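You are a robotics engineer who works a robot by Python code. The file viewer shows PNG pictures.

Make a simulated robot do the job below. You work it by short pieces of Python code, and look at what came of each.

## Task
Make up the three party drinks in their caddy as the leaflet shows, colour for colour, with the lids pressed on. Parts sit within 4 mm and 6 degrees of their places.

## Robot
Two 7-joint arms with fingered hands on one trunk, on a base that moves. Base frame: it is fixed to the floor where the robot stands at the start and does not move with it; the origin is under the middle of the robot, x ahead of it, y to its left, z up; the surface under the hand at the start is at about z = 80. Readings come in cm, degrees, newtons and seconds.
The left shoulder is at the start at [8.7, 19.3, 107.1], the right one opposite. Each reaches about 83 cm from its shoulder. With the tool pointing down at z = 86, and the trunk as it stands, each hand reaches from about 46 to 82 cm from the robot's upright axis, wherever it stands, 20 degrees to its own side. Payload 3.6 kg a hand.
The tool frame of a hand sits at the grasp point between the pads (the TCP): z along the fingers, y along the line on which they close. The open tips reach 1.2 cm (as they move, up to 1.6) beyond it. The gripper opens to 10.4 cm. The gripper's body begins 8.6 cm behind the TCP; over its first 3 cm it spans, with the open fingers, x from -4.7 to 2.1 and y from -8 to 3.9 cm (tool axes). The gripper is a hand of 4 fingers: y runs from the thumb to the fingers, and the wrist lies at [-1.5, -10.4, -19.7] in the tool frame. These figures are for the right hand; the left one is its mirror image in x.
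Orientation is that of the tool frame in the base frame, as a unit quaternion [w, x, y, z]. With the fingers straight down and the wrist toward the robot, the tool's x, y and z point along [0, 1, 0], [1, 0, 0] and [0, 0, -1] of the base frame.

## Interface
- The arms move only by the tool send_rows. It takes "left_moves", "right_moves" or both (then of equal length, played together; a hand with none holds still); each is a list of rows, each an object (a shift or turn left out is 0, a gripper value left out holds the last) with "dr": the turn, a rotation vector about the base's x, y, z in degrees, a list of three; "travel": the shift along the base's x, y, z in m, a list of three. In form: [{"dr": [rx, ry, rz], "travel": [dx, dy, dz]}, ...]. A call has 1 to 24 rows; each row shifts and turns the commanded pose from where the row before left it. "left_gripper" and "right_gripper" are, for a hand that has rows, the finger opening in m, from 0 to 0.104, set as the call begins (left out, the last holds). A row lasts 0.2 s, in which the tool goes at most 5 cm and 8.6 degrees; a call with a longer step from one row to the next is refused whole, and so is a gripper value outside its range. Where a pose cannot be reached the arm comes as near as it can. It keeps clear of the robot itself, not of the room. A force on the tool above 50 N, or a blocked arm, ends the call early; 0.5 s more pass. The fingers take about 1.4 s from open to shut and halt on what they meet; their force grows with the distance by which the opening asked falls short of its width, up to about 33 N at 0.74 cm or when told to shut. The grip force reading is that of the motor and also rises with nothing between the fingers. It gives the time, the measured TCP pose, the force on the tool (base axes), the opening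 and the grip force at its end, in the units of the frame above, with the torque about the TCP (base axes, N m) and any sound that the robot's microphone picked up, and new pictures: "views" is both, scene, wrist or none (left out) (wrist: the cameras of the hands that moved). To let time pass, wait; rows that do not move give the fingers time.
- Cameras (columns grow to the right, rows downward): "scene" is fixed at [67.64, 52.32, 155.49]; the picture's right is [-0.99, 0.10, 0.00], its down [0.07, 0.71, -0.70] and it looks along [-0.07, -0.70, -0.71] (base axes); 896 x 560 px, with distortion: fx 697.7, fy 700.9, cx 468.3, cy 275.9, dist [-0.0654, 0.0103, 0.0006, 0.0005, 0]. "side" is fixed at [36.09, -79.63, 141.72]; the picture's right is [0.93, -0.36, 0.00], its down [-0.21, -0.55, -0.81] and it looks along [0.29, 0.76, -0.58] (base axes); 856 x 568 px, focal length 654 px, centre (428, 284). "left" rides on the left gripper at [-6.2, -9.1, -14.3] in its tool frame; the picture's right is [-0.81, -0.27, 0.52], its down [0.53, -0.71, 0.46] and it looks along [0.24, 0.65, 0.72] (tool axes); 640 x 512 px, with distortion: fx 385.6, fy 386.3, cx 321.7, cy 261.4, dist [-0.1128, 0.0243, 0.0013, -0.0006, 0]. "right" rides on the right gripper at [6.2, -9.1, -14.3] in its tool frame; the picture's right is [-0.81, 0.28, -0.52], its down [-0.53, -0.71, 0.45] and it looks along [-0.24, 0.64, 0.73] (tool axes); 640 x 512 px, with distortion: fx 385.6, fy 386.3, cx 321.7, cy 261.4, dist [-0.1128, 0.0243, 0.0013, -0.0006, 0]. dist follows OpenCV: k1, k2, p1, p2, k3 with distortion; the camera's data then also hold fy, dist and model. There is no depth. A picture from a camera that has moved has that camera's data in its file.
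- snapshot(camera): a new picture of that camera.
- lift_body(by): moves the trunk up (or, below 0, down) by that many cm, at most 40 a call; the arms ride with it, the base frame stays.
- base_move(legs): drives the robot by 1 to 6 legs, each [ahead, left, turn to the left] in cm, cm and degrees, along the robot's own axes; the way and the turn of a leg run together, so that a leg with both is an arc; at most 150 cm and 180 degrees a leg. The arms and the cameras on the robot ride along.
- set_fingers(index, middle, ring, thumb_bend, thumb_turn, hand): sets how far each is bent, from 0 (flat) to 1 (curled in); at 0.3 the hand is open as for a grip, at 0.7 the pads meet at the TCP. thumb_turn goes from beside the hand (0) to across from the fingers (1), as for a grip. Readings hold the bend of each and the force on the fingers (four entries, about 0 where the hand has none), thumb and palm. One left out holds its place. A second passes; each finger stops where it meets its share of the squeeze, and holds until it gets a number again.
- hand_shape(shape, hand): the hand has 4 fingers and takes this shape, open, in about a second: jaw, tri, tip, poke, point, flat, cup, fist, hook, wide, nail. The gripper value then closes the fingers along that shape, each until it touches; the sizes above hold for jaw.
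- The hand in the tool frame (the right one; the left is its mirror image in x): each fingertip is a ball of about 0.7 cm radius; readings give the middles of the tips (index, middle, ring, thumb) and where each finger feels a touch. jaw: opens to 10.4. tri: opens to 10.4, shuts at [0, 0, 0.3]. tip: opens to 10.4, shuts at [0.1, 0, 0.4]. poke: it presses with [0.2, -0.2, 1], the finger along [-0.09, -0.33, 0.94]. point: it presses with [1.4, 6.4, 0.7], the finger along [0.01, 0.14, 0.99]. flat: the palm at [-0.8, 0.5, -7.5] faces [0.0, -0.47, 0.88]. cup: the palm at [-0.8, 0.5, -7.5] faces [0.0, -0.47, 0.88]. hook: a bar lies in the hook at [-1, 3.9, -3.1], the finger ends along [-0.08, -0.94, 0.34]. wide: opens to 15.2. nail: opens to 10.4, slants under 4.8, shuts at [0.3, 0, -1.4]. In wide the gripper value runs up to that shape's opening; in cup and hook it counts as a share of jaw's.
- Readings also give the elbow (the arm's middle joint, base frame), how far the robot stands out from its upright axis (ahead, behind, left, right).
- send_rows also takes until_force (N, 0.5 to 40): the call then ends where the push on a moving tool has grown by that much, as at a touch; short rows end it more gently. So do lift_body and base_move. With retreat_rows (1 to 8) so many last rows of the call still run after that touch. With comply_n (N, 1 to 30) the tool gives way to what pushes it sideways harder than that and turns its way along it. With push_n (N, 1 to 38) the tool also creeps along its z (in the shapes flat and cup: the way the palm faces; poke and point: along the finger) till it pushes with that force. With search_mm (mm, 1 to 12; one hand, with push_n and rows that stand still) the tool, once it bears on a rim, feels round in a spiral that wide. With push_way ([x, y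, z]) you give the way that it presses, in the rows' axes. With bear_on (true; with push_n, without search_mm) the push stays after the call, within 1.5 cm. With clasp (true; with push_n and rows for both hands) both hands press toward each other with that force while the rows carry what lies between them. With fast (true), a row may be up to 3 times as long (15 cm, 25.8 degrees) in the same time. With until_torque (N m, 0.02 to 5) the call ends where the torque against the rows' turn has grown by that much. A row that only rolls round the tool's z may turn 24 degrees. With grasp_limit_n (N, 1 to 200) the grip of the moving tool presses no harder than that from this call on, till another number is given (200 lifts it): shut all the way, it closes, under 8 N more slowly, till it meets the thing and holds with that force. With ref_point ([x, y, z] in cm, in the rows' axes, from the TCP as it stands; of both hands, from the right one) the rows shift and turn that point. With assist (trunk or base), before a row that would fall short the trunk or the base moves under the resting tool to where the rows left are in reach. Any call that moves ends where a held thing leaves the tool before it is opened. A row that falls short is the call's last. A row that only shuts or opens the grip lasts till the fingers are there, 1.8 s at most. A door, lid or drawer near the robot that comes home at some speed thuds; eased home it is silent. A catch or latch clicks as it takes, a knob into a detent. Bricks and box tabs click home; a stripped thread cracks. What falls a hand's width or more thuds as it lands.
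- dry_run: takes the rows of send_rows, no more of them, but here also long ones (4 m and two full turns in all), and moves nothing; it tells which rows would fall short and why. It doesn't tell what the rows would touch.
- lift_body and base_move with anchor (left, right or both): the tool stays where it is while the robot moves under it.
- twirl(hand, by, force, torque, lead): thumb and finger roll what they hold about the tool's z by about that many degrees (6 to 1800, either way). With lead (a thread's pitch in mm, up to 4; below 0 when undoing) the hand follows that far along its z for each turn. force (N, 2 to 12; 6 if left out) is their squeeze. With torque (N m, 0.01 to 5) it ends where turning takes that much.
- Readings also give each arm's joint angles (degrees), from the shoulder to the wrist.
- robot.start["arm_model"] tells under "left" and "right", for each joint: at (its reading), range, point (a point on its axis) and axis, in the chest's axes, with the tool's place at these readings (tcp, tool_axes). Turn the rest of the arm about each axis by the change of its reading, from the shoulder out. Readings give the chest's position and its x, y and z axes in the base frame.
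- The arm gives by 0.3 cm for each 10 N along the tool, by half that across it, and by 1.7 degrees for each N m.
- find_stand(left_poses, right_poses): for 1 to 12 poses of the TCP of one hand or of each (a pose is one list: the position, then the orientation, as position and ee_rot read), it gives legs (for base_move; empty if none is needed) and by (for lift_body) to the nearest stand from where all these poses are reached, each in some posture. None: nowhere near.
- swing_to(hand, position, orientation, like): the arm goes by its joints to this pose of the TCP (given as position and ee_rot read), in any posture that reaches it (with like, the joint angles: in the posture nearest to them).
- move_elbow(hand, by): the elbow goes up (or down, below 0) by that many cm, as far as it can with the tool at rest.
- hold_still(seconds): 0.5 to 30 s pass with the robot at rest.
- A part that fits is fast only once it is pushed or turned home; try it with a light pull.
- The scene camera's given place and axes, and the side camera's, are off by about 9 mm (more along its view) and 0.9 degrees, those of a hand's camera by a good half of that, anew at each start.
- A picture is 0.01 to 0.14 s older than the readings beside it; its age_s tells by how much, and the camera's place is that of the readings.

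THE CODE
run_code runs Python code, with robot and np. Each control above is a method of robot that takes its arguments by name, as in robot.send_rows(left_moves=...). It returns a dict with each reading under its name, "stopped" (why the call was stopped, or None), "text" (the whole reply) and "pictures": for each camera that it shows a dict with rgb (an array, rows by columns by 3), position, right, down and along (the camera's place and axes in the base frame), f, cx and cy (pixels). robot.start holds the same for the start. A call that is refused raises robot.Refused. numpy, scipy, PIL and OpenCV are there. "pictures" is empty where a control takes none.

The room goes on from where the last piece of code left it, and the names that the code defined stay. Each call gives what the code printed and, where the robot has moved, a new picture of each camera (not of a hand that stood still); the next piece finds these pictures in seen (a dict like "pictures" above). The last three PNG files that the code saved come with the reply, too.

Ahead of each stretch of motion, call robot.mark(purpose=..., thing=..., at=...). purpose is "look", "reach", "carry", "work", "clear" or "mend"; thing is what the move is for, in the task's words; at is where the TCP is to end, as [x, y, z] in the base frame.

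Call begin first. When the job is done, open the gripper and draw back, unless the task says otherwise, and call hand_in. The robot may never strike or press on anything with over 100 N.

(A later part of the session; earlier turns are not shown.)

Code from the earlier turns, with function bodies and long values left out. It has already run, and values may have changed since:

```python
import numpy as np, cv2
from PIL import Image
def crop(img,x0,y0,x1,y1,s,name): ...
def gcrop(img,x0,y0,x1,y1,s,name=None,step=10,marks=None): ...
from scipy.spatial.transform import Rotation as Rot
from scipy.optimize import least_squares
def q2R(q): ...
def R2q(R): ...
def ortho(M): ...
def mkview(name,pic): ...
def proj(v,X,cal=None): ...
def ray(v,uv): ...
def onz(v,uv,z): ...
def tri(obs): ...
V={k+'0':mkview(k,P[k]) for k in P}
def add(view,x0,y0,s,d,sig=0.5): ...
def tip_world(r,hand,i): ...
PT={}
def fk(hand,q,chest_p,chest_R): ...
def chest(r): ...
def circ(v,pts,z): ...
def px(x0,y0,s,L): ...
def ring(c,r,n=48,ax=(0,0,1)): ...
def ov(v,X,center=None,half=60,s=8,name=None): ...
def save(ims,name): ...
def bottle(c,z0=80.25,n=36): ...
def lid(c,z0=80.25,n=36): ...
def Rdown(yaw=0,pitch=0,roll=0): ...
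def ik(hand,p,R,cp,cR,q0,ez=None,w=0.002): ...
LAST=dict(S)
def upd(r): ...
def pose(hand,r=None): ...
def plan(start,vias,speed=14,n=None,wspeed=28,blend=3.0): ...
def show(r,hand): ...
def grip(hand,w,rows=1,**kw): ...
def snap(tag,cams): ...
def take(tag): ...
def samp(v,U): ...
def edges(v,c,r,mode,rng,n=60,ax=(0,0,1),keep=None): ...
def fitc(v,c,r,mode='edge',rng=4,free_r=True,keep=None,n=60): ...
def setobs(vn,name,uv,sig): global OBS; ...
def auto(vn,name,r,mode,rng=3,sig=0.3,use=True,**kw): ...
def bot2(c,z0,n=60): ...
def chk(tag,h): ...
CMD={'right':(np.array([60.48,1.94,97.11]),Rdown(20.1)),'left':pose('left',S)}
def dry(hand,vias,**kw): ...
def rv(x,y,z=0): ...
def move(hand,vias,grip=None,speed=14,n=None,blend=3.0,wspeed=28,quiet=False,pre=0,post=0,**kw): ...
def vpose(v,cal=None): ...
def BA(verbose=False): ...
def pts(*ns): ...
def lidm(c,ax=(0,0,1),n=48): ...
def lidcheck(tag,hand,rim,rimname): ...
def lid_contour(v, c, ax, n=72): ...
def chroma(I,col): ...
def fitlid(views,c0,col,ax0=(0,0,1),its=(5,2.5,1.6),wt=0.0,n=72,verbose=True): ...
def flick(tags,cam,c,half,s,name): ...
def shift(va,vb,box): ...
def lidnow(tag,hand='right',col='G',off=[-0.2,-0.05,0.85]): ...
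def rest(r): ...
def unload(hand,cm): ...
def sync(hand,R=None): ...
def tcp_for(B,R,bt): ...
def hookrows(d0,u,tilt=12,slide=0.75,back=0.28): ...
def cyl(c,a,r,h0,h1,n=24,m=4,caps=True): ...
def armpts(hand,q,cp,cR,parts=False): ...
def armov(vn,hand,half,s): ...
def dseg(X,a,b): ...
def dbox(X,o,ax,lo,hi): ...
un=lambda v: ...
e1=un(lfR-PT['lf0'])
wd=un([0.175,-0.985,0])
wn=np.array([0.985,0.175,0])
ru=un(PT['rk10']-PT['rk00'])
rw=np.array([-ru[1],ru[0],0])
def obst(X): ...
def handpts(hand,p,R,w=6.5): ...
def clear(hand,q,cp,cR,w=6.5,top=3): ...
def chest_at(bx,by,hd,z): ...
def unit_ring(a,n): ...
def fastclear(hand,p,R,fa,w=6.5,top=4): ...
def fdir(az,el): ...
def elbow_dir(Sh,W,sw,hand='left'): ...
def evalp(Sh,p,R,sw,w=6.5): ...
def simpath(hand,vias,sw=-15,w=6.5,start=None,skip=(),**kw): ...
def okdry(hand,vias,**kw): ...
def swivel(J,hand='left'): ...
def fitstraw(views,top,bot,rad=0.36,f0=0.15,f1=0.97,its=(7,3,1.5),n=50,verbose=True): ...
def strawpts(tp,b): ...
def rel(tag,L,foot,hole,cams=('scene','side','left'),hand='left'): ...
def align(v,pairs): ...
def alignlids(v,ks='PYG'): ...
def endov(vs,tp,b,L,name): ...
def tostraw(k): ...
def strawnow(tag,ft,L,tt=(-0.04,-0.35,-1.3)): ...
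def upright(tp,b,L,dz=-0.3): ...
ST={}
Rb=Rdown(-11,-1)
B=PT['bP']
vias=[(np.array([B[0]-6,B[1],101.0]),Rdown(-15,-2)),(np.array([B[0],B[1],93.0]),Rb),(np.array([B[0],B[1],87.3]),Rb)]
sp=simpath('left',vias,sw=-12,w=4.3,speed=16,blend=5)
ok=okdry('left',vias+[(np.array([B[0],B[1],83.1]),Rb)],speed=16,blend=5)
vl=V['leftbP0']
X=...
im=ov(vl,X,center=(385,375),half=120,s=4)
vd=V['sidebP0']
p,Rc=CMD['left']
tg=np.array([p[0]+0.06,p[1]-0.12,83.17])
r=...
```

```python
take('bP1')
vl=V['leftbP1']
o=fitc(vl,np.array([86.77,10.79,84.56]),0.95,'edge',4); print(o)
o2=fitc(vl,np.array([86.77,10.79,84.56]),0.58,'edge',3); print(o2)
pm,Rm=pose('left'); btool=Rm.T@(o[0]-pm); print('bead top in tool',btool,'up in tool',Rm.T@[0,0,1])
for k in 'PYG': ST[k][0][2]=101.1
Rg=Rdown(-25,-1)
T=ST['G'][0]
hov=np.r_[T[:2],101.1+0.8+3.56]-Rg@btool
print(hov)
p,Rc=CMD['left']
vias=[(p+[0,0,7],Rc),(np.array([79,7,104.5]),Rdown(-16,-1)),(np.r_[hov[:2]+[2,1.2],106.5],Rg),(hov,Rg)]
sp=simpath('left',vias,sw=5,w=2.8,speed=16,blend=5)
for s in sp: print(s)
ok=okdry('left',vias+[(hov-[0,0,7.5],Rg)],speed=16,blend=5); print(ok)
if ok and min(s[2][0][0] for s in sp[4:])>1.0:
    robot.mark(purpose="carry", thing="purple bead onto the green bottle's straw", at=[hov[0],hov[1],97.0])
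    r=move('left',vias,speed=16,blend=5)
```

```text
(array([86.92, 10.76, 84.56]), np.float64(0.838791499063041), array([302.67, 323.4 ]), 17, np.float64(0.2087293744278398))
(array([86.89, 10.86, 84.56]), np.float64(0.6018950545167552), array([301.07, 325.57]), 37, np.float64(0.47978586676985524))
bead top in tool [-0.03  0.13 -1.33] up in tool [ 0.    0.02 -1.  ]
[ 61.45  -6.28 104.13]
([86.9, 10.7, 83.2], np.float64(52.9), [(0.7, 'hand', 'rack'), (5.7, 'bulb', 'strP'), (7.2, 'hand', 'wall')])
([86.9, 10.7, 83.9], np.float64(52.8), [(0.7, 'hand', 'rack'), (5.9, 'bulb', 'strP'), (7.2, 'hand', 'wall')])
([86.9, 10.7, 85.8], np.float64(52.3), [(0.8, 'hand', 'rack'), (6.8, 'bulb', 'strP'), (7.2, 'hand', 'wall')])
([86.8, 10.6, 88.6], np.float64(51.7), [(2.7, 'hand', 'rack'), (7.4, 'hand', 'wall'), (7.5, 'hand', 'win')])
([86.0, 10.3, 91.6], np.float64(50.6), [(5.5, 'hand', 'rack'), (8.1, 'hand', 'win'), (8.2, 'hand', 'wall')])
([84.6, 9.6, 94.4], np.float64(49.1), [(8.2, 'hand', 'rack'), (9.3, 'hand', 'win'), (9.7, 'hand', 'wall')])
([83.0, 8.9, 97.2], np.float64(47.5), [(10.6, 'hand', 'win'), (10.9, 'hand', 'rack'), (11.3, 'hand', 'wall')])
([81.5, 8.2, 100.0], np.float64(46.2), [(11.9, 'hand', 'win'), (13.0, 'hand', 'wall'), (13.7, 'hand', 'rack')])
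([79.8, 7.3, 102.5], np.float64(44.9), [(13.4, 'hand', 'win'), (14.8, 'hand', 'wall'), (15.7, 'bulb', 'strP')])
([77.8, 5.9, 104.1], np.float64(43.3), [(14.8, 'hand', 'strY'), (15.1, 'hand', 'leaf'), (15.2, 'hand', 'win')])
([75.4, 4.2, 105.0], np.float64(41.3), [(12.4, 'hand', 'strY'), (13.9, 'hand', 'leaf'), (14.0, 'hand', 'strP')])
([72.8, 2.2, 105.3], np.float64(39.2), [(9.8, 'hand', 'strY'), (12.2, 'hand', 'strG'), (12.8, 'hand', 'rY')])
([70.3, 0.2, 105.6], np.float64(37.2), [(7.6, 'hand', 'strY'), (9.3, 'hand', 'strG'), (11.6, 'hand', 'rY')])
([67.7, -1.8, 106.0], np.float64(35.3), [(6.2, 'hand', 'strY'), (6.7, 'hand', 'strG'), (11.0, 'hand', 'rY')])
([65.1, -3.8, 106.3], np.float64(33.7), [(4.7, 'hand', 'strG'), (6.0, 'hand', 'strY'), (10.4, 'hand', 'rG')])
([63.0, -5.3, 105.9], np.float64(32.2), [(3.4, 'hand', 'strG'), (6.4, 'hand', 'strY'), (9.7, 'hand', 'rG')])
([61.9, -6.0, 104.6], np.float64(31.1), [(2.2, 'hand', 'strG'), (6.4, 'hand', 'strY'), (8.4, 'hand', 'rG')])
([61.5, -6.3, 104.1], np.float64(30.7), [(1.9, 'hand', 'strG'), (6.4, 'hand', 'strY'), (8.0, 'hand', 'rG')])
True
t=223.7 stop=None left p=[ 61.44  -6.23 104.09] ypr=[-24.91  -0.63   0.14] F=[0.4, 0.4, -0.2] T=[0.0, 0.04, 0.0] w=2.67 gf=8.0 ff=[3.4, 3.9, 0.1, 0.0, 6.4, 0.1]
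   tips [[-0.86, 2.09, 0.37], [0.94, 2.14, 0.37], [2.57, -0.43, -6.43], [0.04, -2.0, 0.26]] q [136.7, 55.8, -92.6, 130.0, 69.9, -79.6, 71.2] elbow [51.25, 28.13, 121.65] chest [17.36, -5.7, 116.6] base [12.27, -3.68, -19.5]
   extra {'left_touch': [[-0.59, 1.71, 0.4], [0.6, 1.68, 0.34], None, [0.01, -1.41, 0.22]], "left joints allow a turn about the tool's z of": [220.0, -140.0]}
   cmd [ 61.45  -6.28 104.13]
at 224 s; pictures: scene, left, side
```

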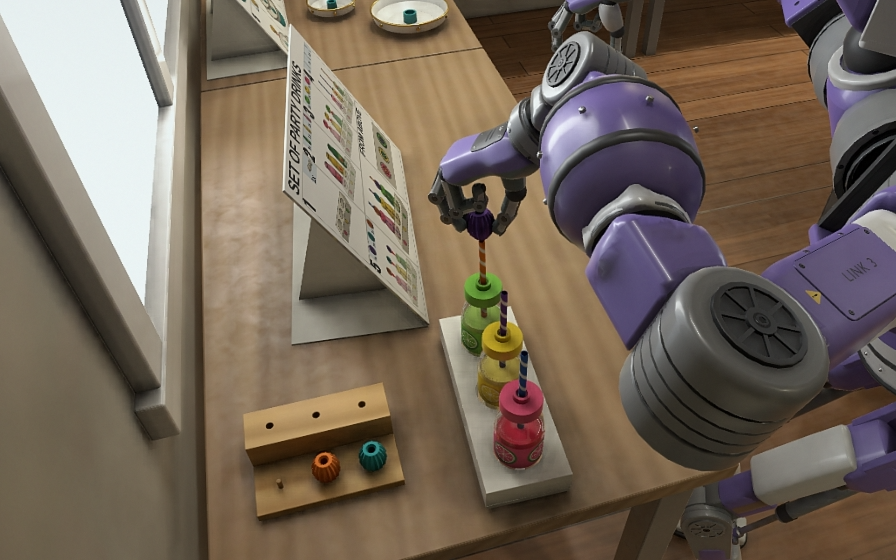

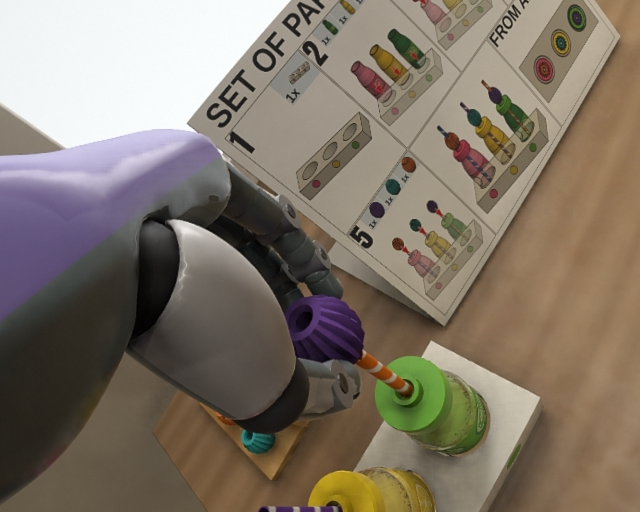

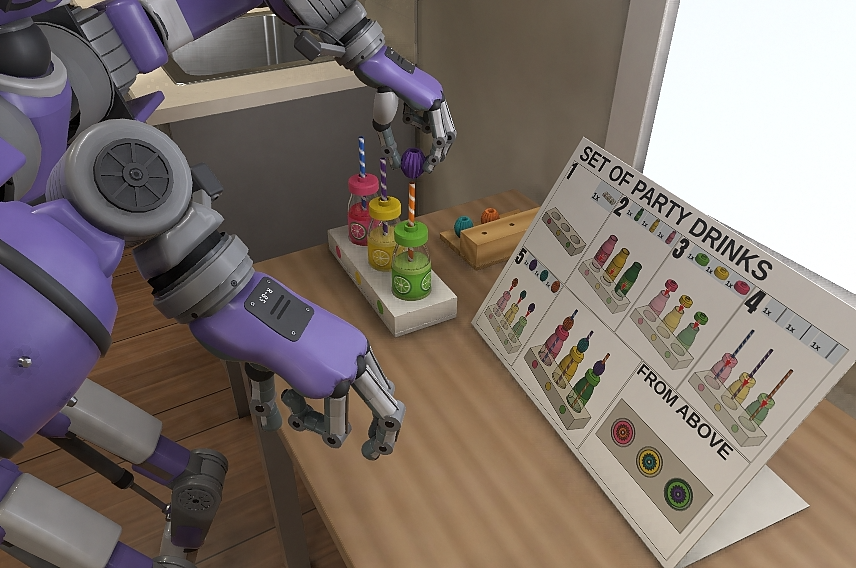

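```python
take('bP2')
def beadpts(top,up,n=20):
    up=un(np.array(up,float)); out=[ring(top,0.58,n,up),ring(top,0.95,n,up),ring(top-up*1.78,1.62,2*n,up),ring(top-up*3.56,0.95,n,up)]
    return np.vstack(out)
pm,Rm=pose('left'); top=pm+Rm@btool; up=Rm@np.array([0,0.018,-1])
vl,vs,vd=V['leftbP2'],V['scenebP2'],V['sidebP2']
print(top,up)
X=np.vstack([beadpts(top,up),ring(ST['G'][0],0.36,12),ring(PT['LG'],0.36,12)])
save([ov(vl,X,center=(345,350),half=75,s=4),ov(vs,X,center=top-[0,0,2.5],half=30,s=10),ov(vd,X,center=top-[0,0,2.5],half=30,s=10)],'bP2_1.png')
save([ov(vl,[],center=(325,330),half=50,s=6),ov(vs,[],center=top-[0,0,2.5],half=25,s=12),ov(vd,[],center=top-[0,0,2.5],half=25,s=12)],'bP2_2.png')
```

```text
[ 61.53  -6.31 105.42] [ 0.01 -0.01  1.  ]
at 224 s; pictures: bP2_1.png, bP2_2.png
```

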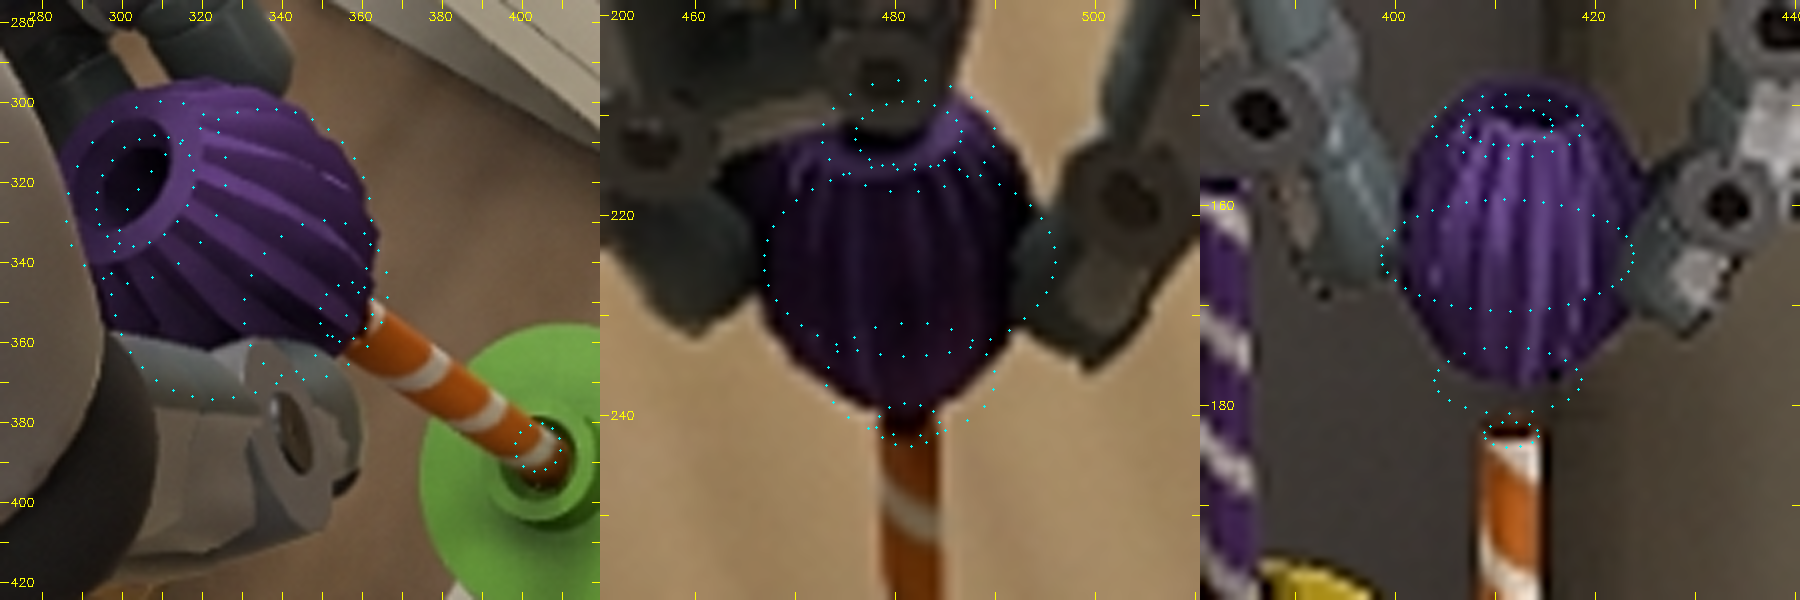

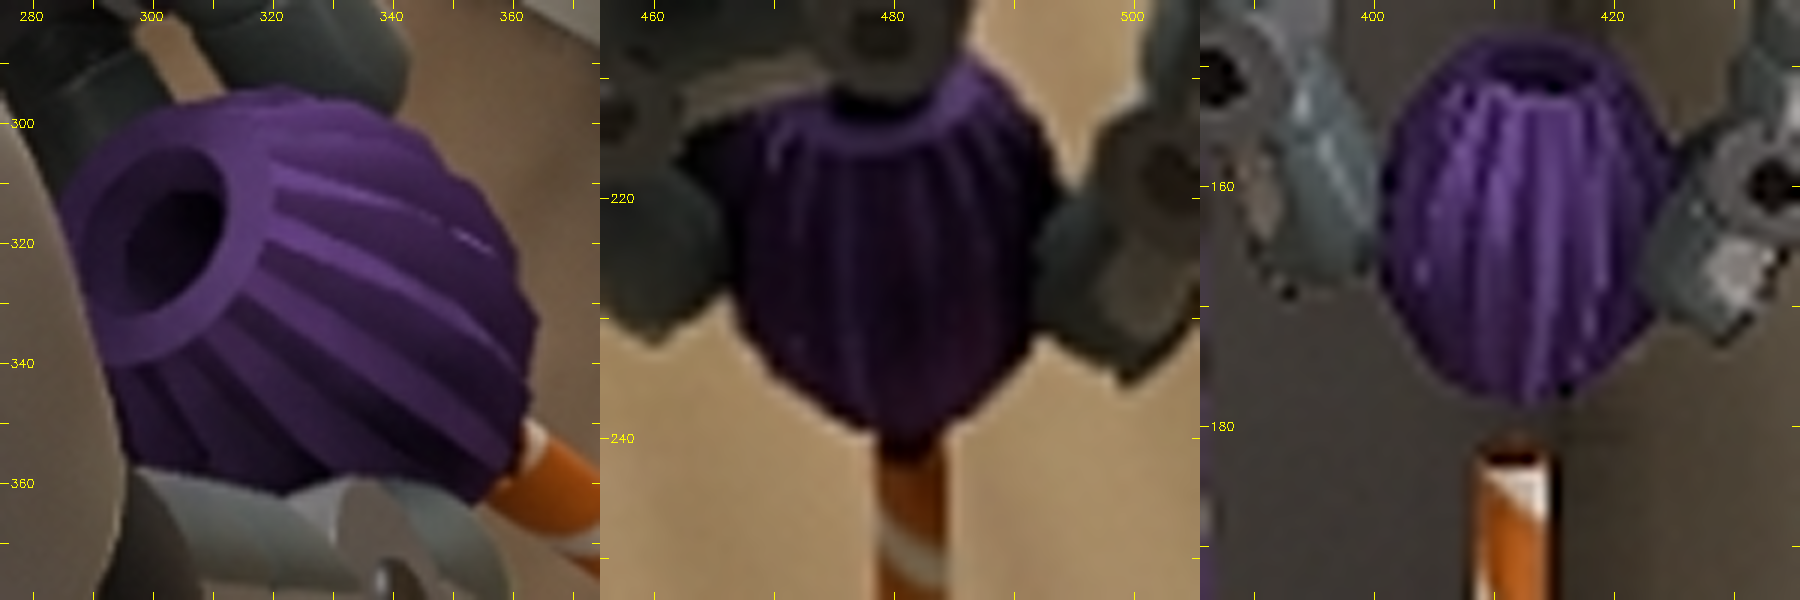

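```python
BP=dict(H=3.4,r0=0.95,r1=1.62,pw=2.0)
def prof(s,P): return P['r0']+(P['r1']-P['r0'])*(1-np.abs(2*s-1)**P['pw'])
def beadsil(v,top,up,P,n=48):
    # support points of the outline in n image directions
    s=np.linspace(0,1,25); a=un(np.cross(up,[0.3,1,0.02])); b=np.cross(up,a); th=np.linspace(0,2*np.pi,72,endpoint=False)
    X=(top-up*(s*P['H'])[:,None])[:,None]+prof(s,P)[:,None,None]*(np.cos(th)[:,None]*a+np.sin(th)[:,None]*b)[None]
    U=proj(v,X.reshape(-1,3)); ph=np.linspace(0,2*np.pi,n,endpoint=False); N=np.c_[np.cos(ph),np.sin(ph)]
    k=(U@N.T).argmax(0); return U[k],N
def ringsil(v,c,up,r,n=32):
    U=proj(v,ring(c,r,120,up+1e-6)); ph=np.linspace(0,2*np.pi,n,endpoint=False); N=np.c_[np.cos(ph),np.sin(ph)]
    k=(U@N.T).argmax(0); return U[k],N
def findedge(v,U,N,g,thr=8,feat=None):
    t=np.arange(-g,g+.01,0.1); Gd=U[:,None]+t[None,:,None]*N[:,None]
    a,b=samp(v,Gd+.6*N[:,None]),samp(v,Gd-.6*N[:,None])
    e=np.linalg.norm(a-b,axis=-1) if feat is None else feat(b)-feat(a)
    k=e.argmax(1); ok=(k>0)&(k<len(t)-1)&(e.max(1)>thr); return Gd[np.arange(len(U)),k],ok
# profile from the standing beads
data=[(V['scenest_all'],'bT'),(V['scenest_all'],'bO'),(V['scenest_all'],'bP'),(V['leftbP0'],'bO'),(V['leftbP1'],'bO'),(V['leftbP0'],'bP'),(V['leftst_all'],'bT'),(V['sidest_all'],'bT'),(V['sidest_all'],'bO')]
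upz=np.array([0,0,1.])
x=np.r_[3.4,1.62,2.0,84.56,np.zeros(2*len(data))]
def mk(x): return dict(H=x[0],r0=0.95,r1=x[1],pw=x[2])
def tops(x): return [np.r_[PT[b][:2]+x[4+2*i:6+2*i],x[3]] for i,(v,b) in enumerate(data)]
for g in (4,3,2):
    E=[]
    for (v,b),t in zip(data,tops(x)):
        gg=g*(1.6 if v is V['leftbP0'] or v is V['leftbP1'] else 0.7)
        U,N=beadsil(v,t,upz,mk(x)); e,ok=findedge(v,U,N,gg)
        if v is V['sidest_all']: ok&=N[:,1]<0.1
        U2,N2=ringsil(v,t,upz,0.58); e2,ok2=findedge(v,U2,N2,gg*.5)
        U3,N3=ringsil(v,t,upz,0.95); e3,ok3=findedge(v,U3,N3,gg*.5)
        E.append((e,ok,e2,ok2,e3,ok3))
    def f(y):
        o=[]
        for (v,b),t,(e,ok,e2,ok2,e3,ok3) in zip(data,tops(y),E):
            U,N=beadsil(v,t,upz,mk(y)); o.append(((U-e)*N).sum(1)[ok])
            U,N=ringsil(v,t,upz,0.58); o.append(((U-e2)*N).sum(1)[ok2])
            U,N=ringsil(v,t,upz,0.95); o.append(((U-e3)*N).sum(1)[ok3])
        return np.r_[np.concatenate(o),y[4:]/0.03]
    s=least_squares(f,x,loss='cauchy',f_scale=0.7,diff_step=None); x=s.x
    print(x[:4],x[4:].reshape(-1,2).T,np.median(abs(s.fun)))
BP=mk(x)
ims=[]
for (v,b),t in list(zip(data,tops(x)))[:8]:
    U,N=beadsil(v,t,upz,BP); c=U.mean(0); h=50 if v is V['leftbP0'] or v is V['leftbP1'] else 25
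    ims.append(gcrop(v['rgb'],int(c[0])-h,int(c[1])-h,int(c[0])+h,int(c[1])+h,400//(2*h),marks=np.vstack([U,ringsil(v,t,upz,0.58)[0]])))
Image.fromarray(np.vstack([np.hstack(ims[:4]),np.hstack(ims[4:8])])).save('bprof1.png')
```

```text
[ 3.54  1.62  1.6  84.57] [[ 0.01  0.    0.   -0.08 -0.06 -0.13 -0.12 -0.   -0.02]
 [ 0.    0.    0.01 -0.04 -0.04 -0.03 -0.01 -0.    0.02]] 0.2893195104395685
[ 3.53  1.63  1.58 84.57] [[ 0.02  0.    0.01 -0.09 -0.06 -0.13 -0.13 -0.   -0.03]
 [ 0.    0.    0.01 -0.05 -0.05 -0.03 -0.01 -0.    0.01]] 0.2829751423288832
[ 3.51  1.62  1.69 84.57] [[ 0.02  0.01  0.01 -0.09 -0.07 -0.13 -0.13 -0.   -0.02]
 [ 0.01  0.01  0.01 -0.05 -0.05 -0.03 -0.01 -0.    0.01]] 0.2774888222409673
at 224 s; pictures: bprof1.png
```

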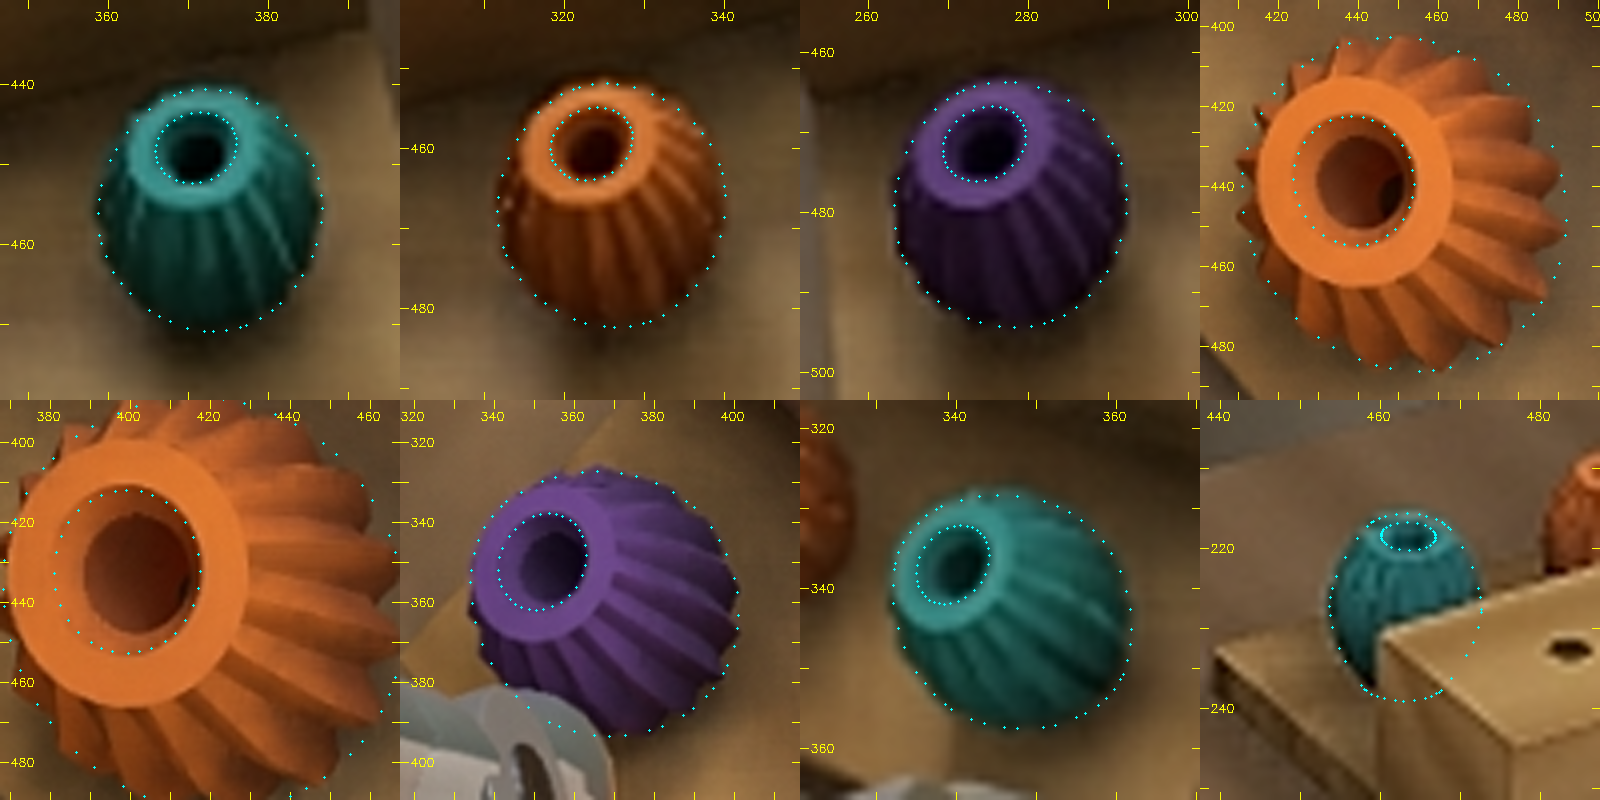

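```python
def fitbead(views,top,up,gs=(5,3,2),verbose=True,prior=1.0):
    x=np.r_[top-up*1.75,up[:2]/up[2]]; x0=x.copy()
    def tu(y): u=un(np.r_[y[3:5],1]); return y[:3]+u*1.75,u
    for g in gs:
        E=[]; t,u=tu(x)
        for v in views:
            sc=np.clip(np.linalg.norm(proj(v,t+[0.5,0,0])-proj(v,t-[0.5,0,0]))/9,0.8,1.6); gg=g*sc
            U,N=beadsil(v,t,u,BP); e,ok=findedge(v,U,N,gg*.8,thr=6)
            U2,N2=ringsil(v,t,u,0.58); e2,ok2=findedge(v,U2,N2,gg*.55,thr=5)
            U3,N3=ringsil(v,t,u,0.95); e3,ok3=findedge(v,U3,N3,gg*.45,thr=5)
            E.append((e,ok,e2,ok2,e3,ok3))
        def f(y):
            o=[]; t,u=tu(y)
            for v,(e,ok,e2,ok2,e3,ok3) in zip(views,E):
                U,N=beadsil(v,t,u,BP); o.append(((U-e)*N).sum(1)[ok])
                U,N=ringsil(v,t,u,0.58); o.append(((U-e2)*N).sum(1)[ok2])
                U,N=ringsil(v,t,u,0.95); o.append(((U-e3)*N).sum(1)[ok3])
            return np.r_[np.concatenate(o),prior*(y-x0)]
        s=least_squares(f,x,loss='cauchy',f_scale=0.5); x=s.x
    t,u=tu(x)
    if verbose: print('top',t,'bot',t-u*BP['H'],'tilt',np.degrees(x[3:5]),'med',round(np.median(abs(s.fun)),2))
    return t,u
def beadov(views,t,u,name,extra=None):
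    ims=[]
    for v in views:
        U,N=beadsil(v,t,u,BP); c=U.mean(0); h=60 if np.ptp(U[:,0])>45 else 25
        M=[U,ringsil(v,t,u,0.58)[0],ringsil(v,t,u,0.95)[0]]
        if extra is not None: M.append(proj(v,extra))
        ims.append(gcrop(v['rgb'],int(c[0])-h,int(c[1])-h+5,int(c[0])+h,int(c[1])+h+5,600//(2*h),marks=np.vstack(M)))
    save(ims,name)
t0=top+[0.05,0,0.33]
vl['nu']=np.zeros(6)
print('unaligned'); t,u=fitbead([vl,vs,vd],t0,up)
print('fixed cams'); t2,u2=fitbead([vs,vd],t,u)
print(alignlids(vl,'G'))
t,u=fitbead([vl,vs,vd],t,u)
L=PT['LG']; sg_=fitstraw([vl,vs,vd],ST['G'][0],ST['G'][1],f0=0.2,f1=0.9,its=(4,2,1.5))
print('bot-straw',t-u*BP['H']-sg_[0])
beadov([vl,vs,vd],t,u,'bP2_3.png',ring(sg_[0],0.36,12))
```

```text
unaligned
top [ 61.76  -6.32 105.57] bot [ 61.56  -6.25 102.06] tilt [ 3.31 -1.07] med 0.44
fixed cams
top [ 61.86  -6.35 105.64] bot [ 61.58  -6.37 102.14] tilt [4.64 0.37] med 0.3
nu [ 0.   -0.05  0.02  0.29 -0.02 -0.06] res 0.07090174318364006
1
top [ 61.81  -6.4  105.62] bot [ 61.61  -6.37 102.11] tilt [ 3.31 -0.46] med 0.39
top [ 61.53  -6.39 101.1 ] bot [61.38 -6.21 94.72] tilt [ 1.36 -1.6 ] n [48, 50, 50] med 0.11
bot-straw [0.08 0.02 1.01]
at 224 s; pictures: bP2_3.png
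```

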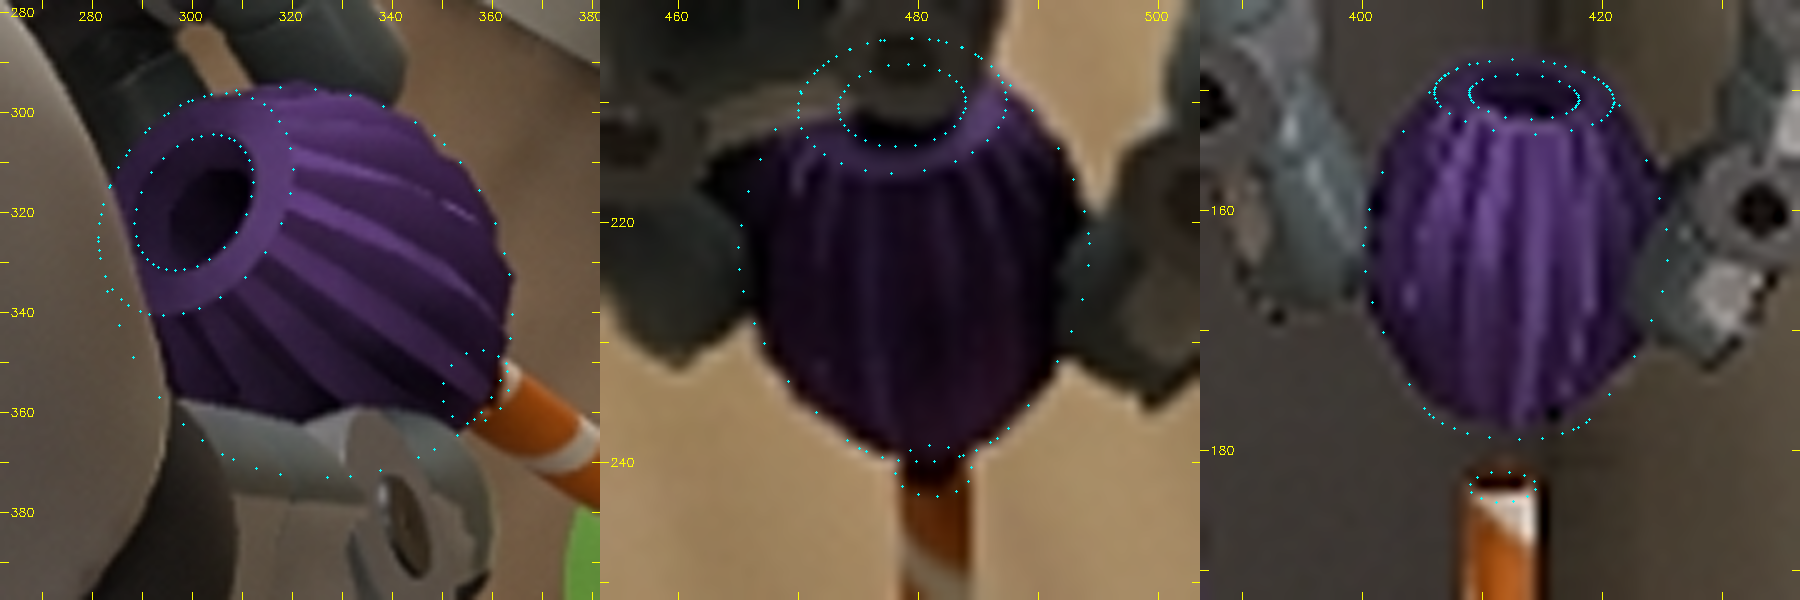

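```python
def threadvias(t,u,st,sb,extra=0.35):
    pm,Rm=pose('left'); p,Rc=CMD['left']; bot=t-u*BP['H']; d=un(st-sb)
    ax=np.cross(u,d); dR=Rot.from_rotvec(ax).as_matrix(); off=dR@(pm-bot)   # TCP from bead foot after the turn
    line=lambda z: sb+d*(z-sb[2])/d[2]
    f=lambda z:(line(z)+off+(p-pm),dR@Rc)
    print('turn',np.degrees(ax))
    return [f(st[2]+0.3),f(sb[2]-extra)]
um=un(np.array([np.tan(np.radians(3.7)),np.tan(np.radians(-0.3)),1])); botm=np.array([61.59,-6.37,102.11])
vias=threadvias(botm+um*BP['H'],um,sg_[0],sg_[1]); print([v[0] for v in vias])
if okdry('left',vias,n=18,blend=0.2):
    r=move('left',vias,n=18,blend=0.2,until_force=2.5)
```

```text
turn [ 1.3  -2.34 -0.1 ]
[array([ 61.32,  -6.36, 103.41]), array([61.15, -6.16, 96.38])]
t=228.1 stop=stopped in row 18 (left hand): the force on the tool changed by as much as was asked; the commanded pose now lies on the row's line, as far along as the tool got left p=[61.14 -6.06 96.76] ypr=[-25.05  -2.34   2.18] F=[0.4, 0.1, 1.1] T=[0.0, 0.04, 0.0] w=2.68 gf=7.9 ff=[3.5, 4.4, 0.0, 0.0, 6.6, 0.0]
   tips [[-0.86, 2.09, 0.37], [0.93, 2.07, 0.32], [2.57, -0.43, -6.43], [0.04, -2.0, 0.26]] q [126.8, 55.9, -97.7, 134.4, 53.4, -77.6, 77.5] elbow [52.15, 28.43, 118.08] chest [17.35, -5.7, 116.6] base [12.27, -3.69, -19.5]
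   extra {'left_touch': [[-0.52, 1.71, 0.28], [0.64, 1.76, 0.37], None, [-0.02, -1.39, 0.16]], "left joints allow a turn about the tool's z of": [230.0, -100.0], 'stopped in row 18 (left hand)': "the force on the tool changed by as much as was asked; the commanded pose now lies on the row's line, as far along as the tool got"}
   cmd [61.16 -6.17 96.76]
at 228 s; pictures: scene, left, side
```

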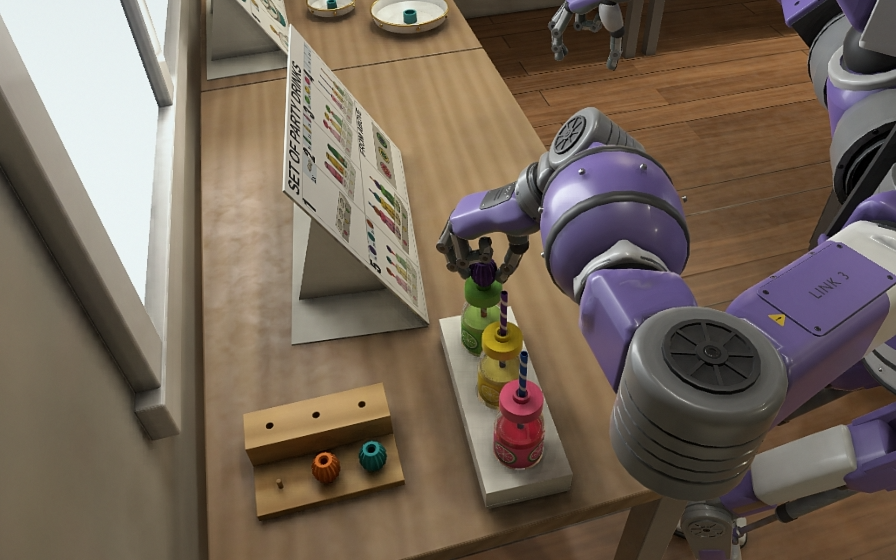

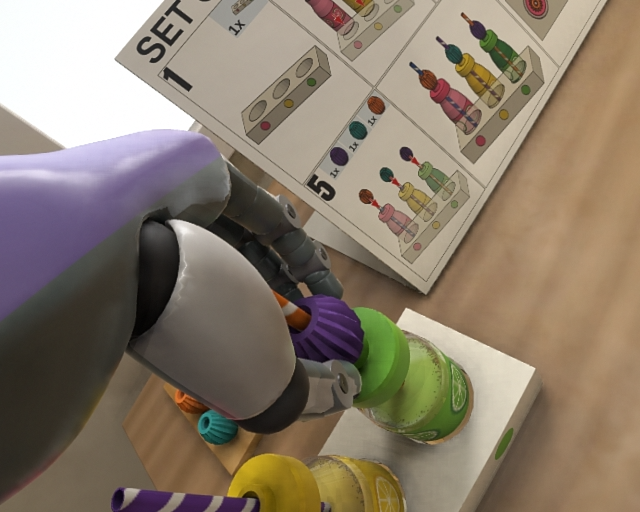

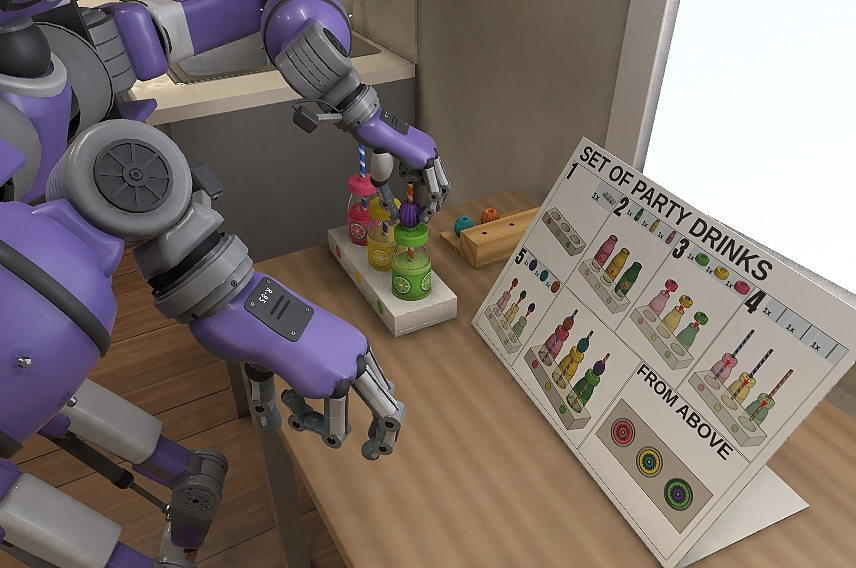

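```python
take('bP3')
p,Rc=CMD['left']; B=PT['bO']; Rb=Rdown(-11,-1)
vias=[(p+[0.15,-0.15,8.8],Rc),(np.array([74,5,105.0]),Rdown(-17,-1)),(np.array([B[0],B[1]-0.05,96.0]),Rb),(np.array([B[0],B[1]-0.05,87.3]),Rb)]
sp=simpath('left',vias,sw=8,w=4.3,speed=16,blend=3)
for s in sp: print(s)
ok=okdry('left',vias+[(np.array([B[0],B[1],83.1]),Rb)],speed=16,blend=3); print(ok)
if ok and min(s[2][0][0] for s in sp)>1.0:
    robot.mark(purpose="clear", thing="purple bead", at=[p[0],p[1],105.5])
    r=grip('left',4.3)
    robot.mark(purpose="reach", thing="orange bead", at=[B[0],B[1],83.2])
    r=move('left',vias,speed=16,blend=3)
```

```text
Traceback (most recent call last):
  File "code57", line 9, in simpath
    out.append((p.round(1).tolist(),round(np.linalg.norm(Sh-W),1),[c for c in fastclear(hand,p,R,e[0],w,6)[0] if c[2] not in skip][:3] if e is not None else 'REACH'))
                                                                              ~~~~~~~~~^^^^^^^^^^^^^^^^^^^
  File "code51", line 14, in fastclear
    for o,d in obst(X).items():
               ~~~~^^^
  File "code50", line 18, in obst
    D['leaf']=dbox(X,PT['lf0'],[e1,e2,e3],[0,0,-.3],[42,30,.3])
              ~~~~^^^^^^^^^^^^^^^^^^^^^^^^^^^^^^^^^^^^^^^^^^^^^
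  File "code50", line 10, in dbox
    Y=(X-o)@np.array(ax).T; q=np.maximum(np.array(lo)-Y,Y-np.array(hi)); return np.linalg.norm(np.maximum(q,0),axis=1)+np.minimum(q.max(1),0)
            ~~~~~~~~^^^^
ValueError: setting an array element with a sequence. The requested array has an inhomogeneous shape after 1 dimensions. The detected shape was (3,) + inhomogeneous part.
at 228 s; pictures: none, as the robot has not moved
```

```python
print(e1,PT['lf0'],PT['lfT'],wn,wd,ru,rw)
e2=PT['lfT']-PT['lf0']; print(np.linalg.norm(e2),e1@un(e2)); e2=un(e2-(e2@e1)*e1); e3=np.cross(e1,e2)
sp=simpath('left',vias,sw=8,w=4.3,speed=16,blend=3)
for s in sp: print(s)
ok=okdry('left',vias+[(np.array([B[0],B[1],83.1]),Rb)],speed=16,blend=3); print(ok)
```

```text
[ 0.06 -1.    0.  ] [ 68.3  -12.43  80.44] [ 83.35 -11.48 106.48] [0.98 0.17 0.  ] [ 0.17 -0.98  0.  ] [0.99 0.17 0.  ] [-0.17  0.99  0.  ]
30.08878941812063 0.0015605913973495398
([61.2, -6.2, 96.8], np.float64(28.8), [(0.8, 'hand', 'strG'), (1.3, 'hand', 'rG'), (4.3, 'hand', 'strY')])
([61.2, -6.2, 97.4], np.float64(28.8), [(0.8, 'hand', 'strG'), (1.9, 'hand', 'rG'), (4.3, 'hand', 'strY')])
([61.2, -6.2, 99.4], np.float64(29.0), [(1.3, 'hand', 'strG'), (3.6, 'hand', 'rG'), (4.8, 'hand', 'strY')])
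([61.3, -6.3, 102.2], np.float64(29.5), [(1.5, 'hand', 'strG'), (5.8, 'hand', 'strY'), (6.3, 'hand', 'rG')])
([61.8, -5.8, 104.8], np.float64(30.4), [(2.8, 'hand', 'strG'), (6.0, 'hand', 'strY'), (8.6, 'hand', 'rG')])
([63.7, -4.2, 105.5], np.float64(31.7), [(3.6, 'hand', 'strG'), (5.0, 'hand', 'strY'), (9.4, 'hand', 'rG')])
([66.2, -2.0, 105.3], np.float64(33.4), [(4.3, 'hand', 'strY'), (5.4, 'hand', 'strG'), (9.7, 'hand', 'rY')])
([68.6, 0.2, 105.2], np.float64(35.2), [(5.4, 'hand', 'strY'), (8.0, 'hand', 'strG'), (10.1, 'hand', 'rY')])
([71.1, 2.4, 105.1], np.float64(37.2), [(7.5, 'hand', 'strY'), (10.5, 'hand', 'strP'), (10.9, 'hand', 'strG')])
([73.5, 4.5, 104.7], np.float64(39.3), [(9.9, 'hand', 'strY'), (11.4, 'hand', 'strP'), (12.6, 'hand', 'rY')])
([75.6, 6.0, 103.1], np.float64(40.9), [(12.0, 'hand', 'strY'), (12.6, 'hand', 'strP'), (13.3, 'hand', 'rY')])
([77.5, 7.3, 100.7], np.float64(42.3), [(13.7, 'cam', 'strY'), (13.7, 'hand', 'strP'), (13.9, 'hand', 'rP')])
([79.5, 8.5, 98.4], np.float64(43.9), [(12.1, 'hand', 'rack'), (12.7, 'cam', 'strY'), (13.3, 'hand', 'win')])
([81.0, 9.5, 95.8], np.float64(45.3), [(9.6, 'hand', 'rack'), (11.9, 'bulb', 'strP'), (12.0, 'cam', 'strY')])
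([81.4, 9.8, 92.8], np.float64(45.9), [(6.6, 'hand', 'rack'), (10.0, 'bulb', 'strP'), (10.3, 'cam', 'strY')])
([81.4, 9.8, 89.9], np.float64(46.2), [(3.9, 'hand', 'rack'), (8.3, 'bulb', 'strP'), (8.7, 'cam', 'strY')])
([81.4, 9.8, 88.0], np.float64(46.5), [(2.1, 'hand', 'rack'), (7.2, 'bulb', 'strP'), (8.1, 'cam', 'strY')])
([81.4, 9.8, 87.3], np.float64(46.6), [(1.5, 'hand', 'rack'), (6.8, 'bulb', 'strP'), (8.0, 'cam', 'strY')])
True
at 228 s; pictures: scene, side
```

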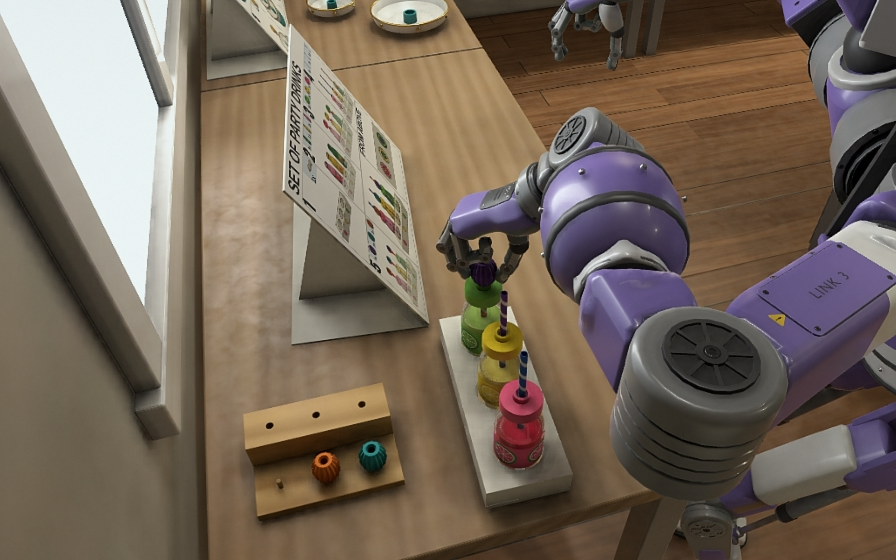

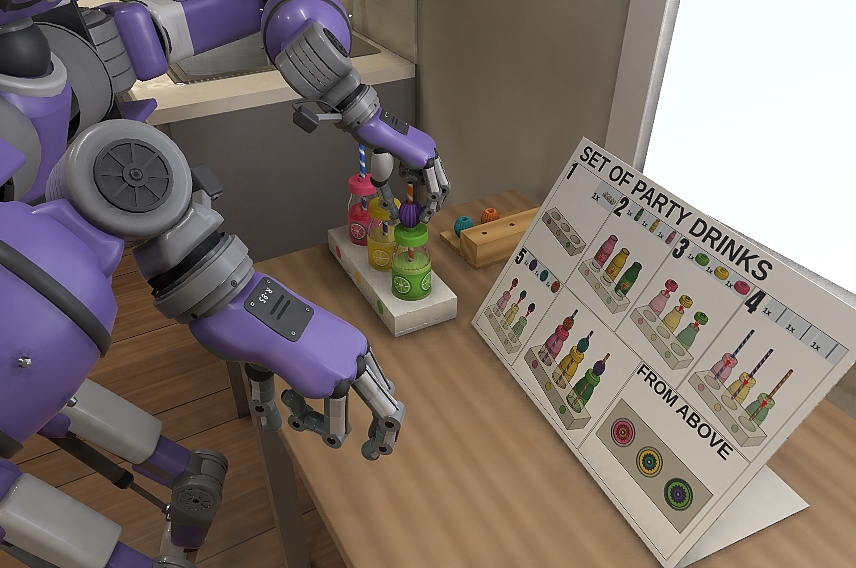

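```python
robot.mark(purpose="clear", thing="purple bead", at=[p[0],p[1],105.5])
r=grip('left',4.3)
robot.mark(purpose="reach", thing="orange bead", at=[B[0],B[1],83.2])
r=move('left',vias,speed=16,blend=3)
take('bO0'); vl=V['leftbO0']
for b in ('bO','bT'):
    try: t_,u_=fitbead([vl],PT[b]*1.0,upz,prior=np.array([1,1,300,300,300]))
    except Exception as ex: print(ex)
print(swivel(fk('left',np.array(LAST['left_joint angles']),*chest(LAST))[2]), clear('left',np.array(LAST['left_joint angles']),*chest(LAST),w=4.3))
```

```text
t=229.4 stop=None left p=[61.15 -6.07 96.74] ypr=[-25.05  -2.34   2.18] F=[-0.4, 0.0, -0.5] T=[-0.02, -0.04, 0.02] w=4.23 gf=0.0 ff=[0.1, 0.0, 0.0, 0.0, 0.1, 0.0]
   tips [[-0.87, 2.81, 0.42], [0.97, 2.76, 0.4], [2.54, -0.65, -5.56], [0.0, -2.89, 0.3]] q [126.8, 55.9, -97.7, 134.4, 53.4, -77.6, 77.5] elbow [52.32, 28.37, 117.91] chest [17.36, -5.71, 116.6] base [12.27, -3.69, -19.5]
   extra {'left_mean force': [0.3, 0.05, 0.23], 'right_mean force': [0.18, -0.05, 0.05], "left joints allow a turn about the tool's z of": [230.0, -100.0]}
t=233.3 stop=None left p=[81.26  9.84 87.46] ypr=[-11.03  -1.22   0.04] F=[0.4, -0.2, -0.3] T=[0.01, 0.02, -0.01] w=4.23 gf=0.1 ff=[0.1, 0.0, 0.0, 0.0, 0.0, 0.0]
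   tips [[-0.87, 2.81, 0.42], [0.97, 2.76, 0.4], [2.54, -0.65, -5.56], [0.0, -2.89, 0.3]] q [113.3, 63.5, -99.0, 90.2, 58.4, -47.4, 49.8] elbow [49.87, 31.64, 113.96] chest [17.38, -5.66, 117.01] base [12.27, -3.69, -19.5]
   extra {"left joints allow a turn about the tool's z of": [90.0, -120.0]}
   cmd [81.43  9.8  87.3 ]
top [81.47  9.93 84.56] bot [81.47  9.93 81.05] tilt [ 0.   -0.02] med 0.22
top [76.04  8.99 84.57] bot [76.04  8.99 81.05] tilt [-0.02 -0.04] med 0.2
8.595288334375923 [(1.7, 'hand', 'rack'), (7.9, 'bulb', 'strP'), (7.9, 'cam', 'strY')]
at 233 s; pictures: scene, left, side
```

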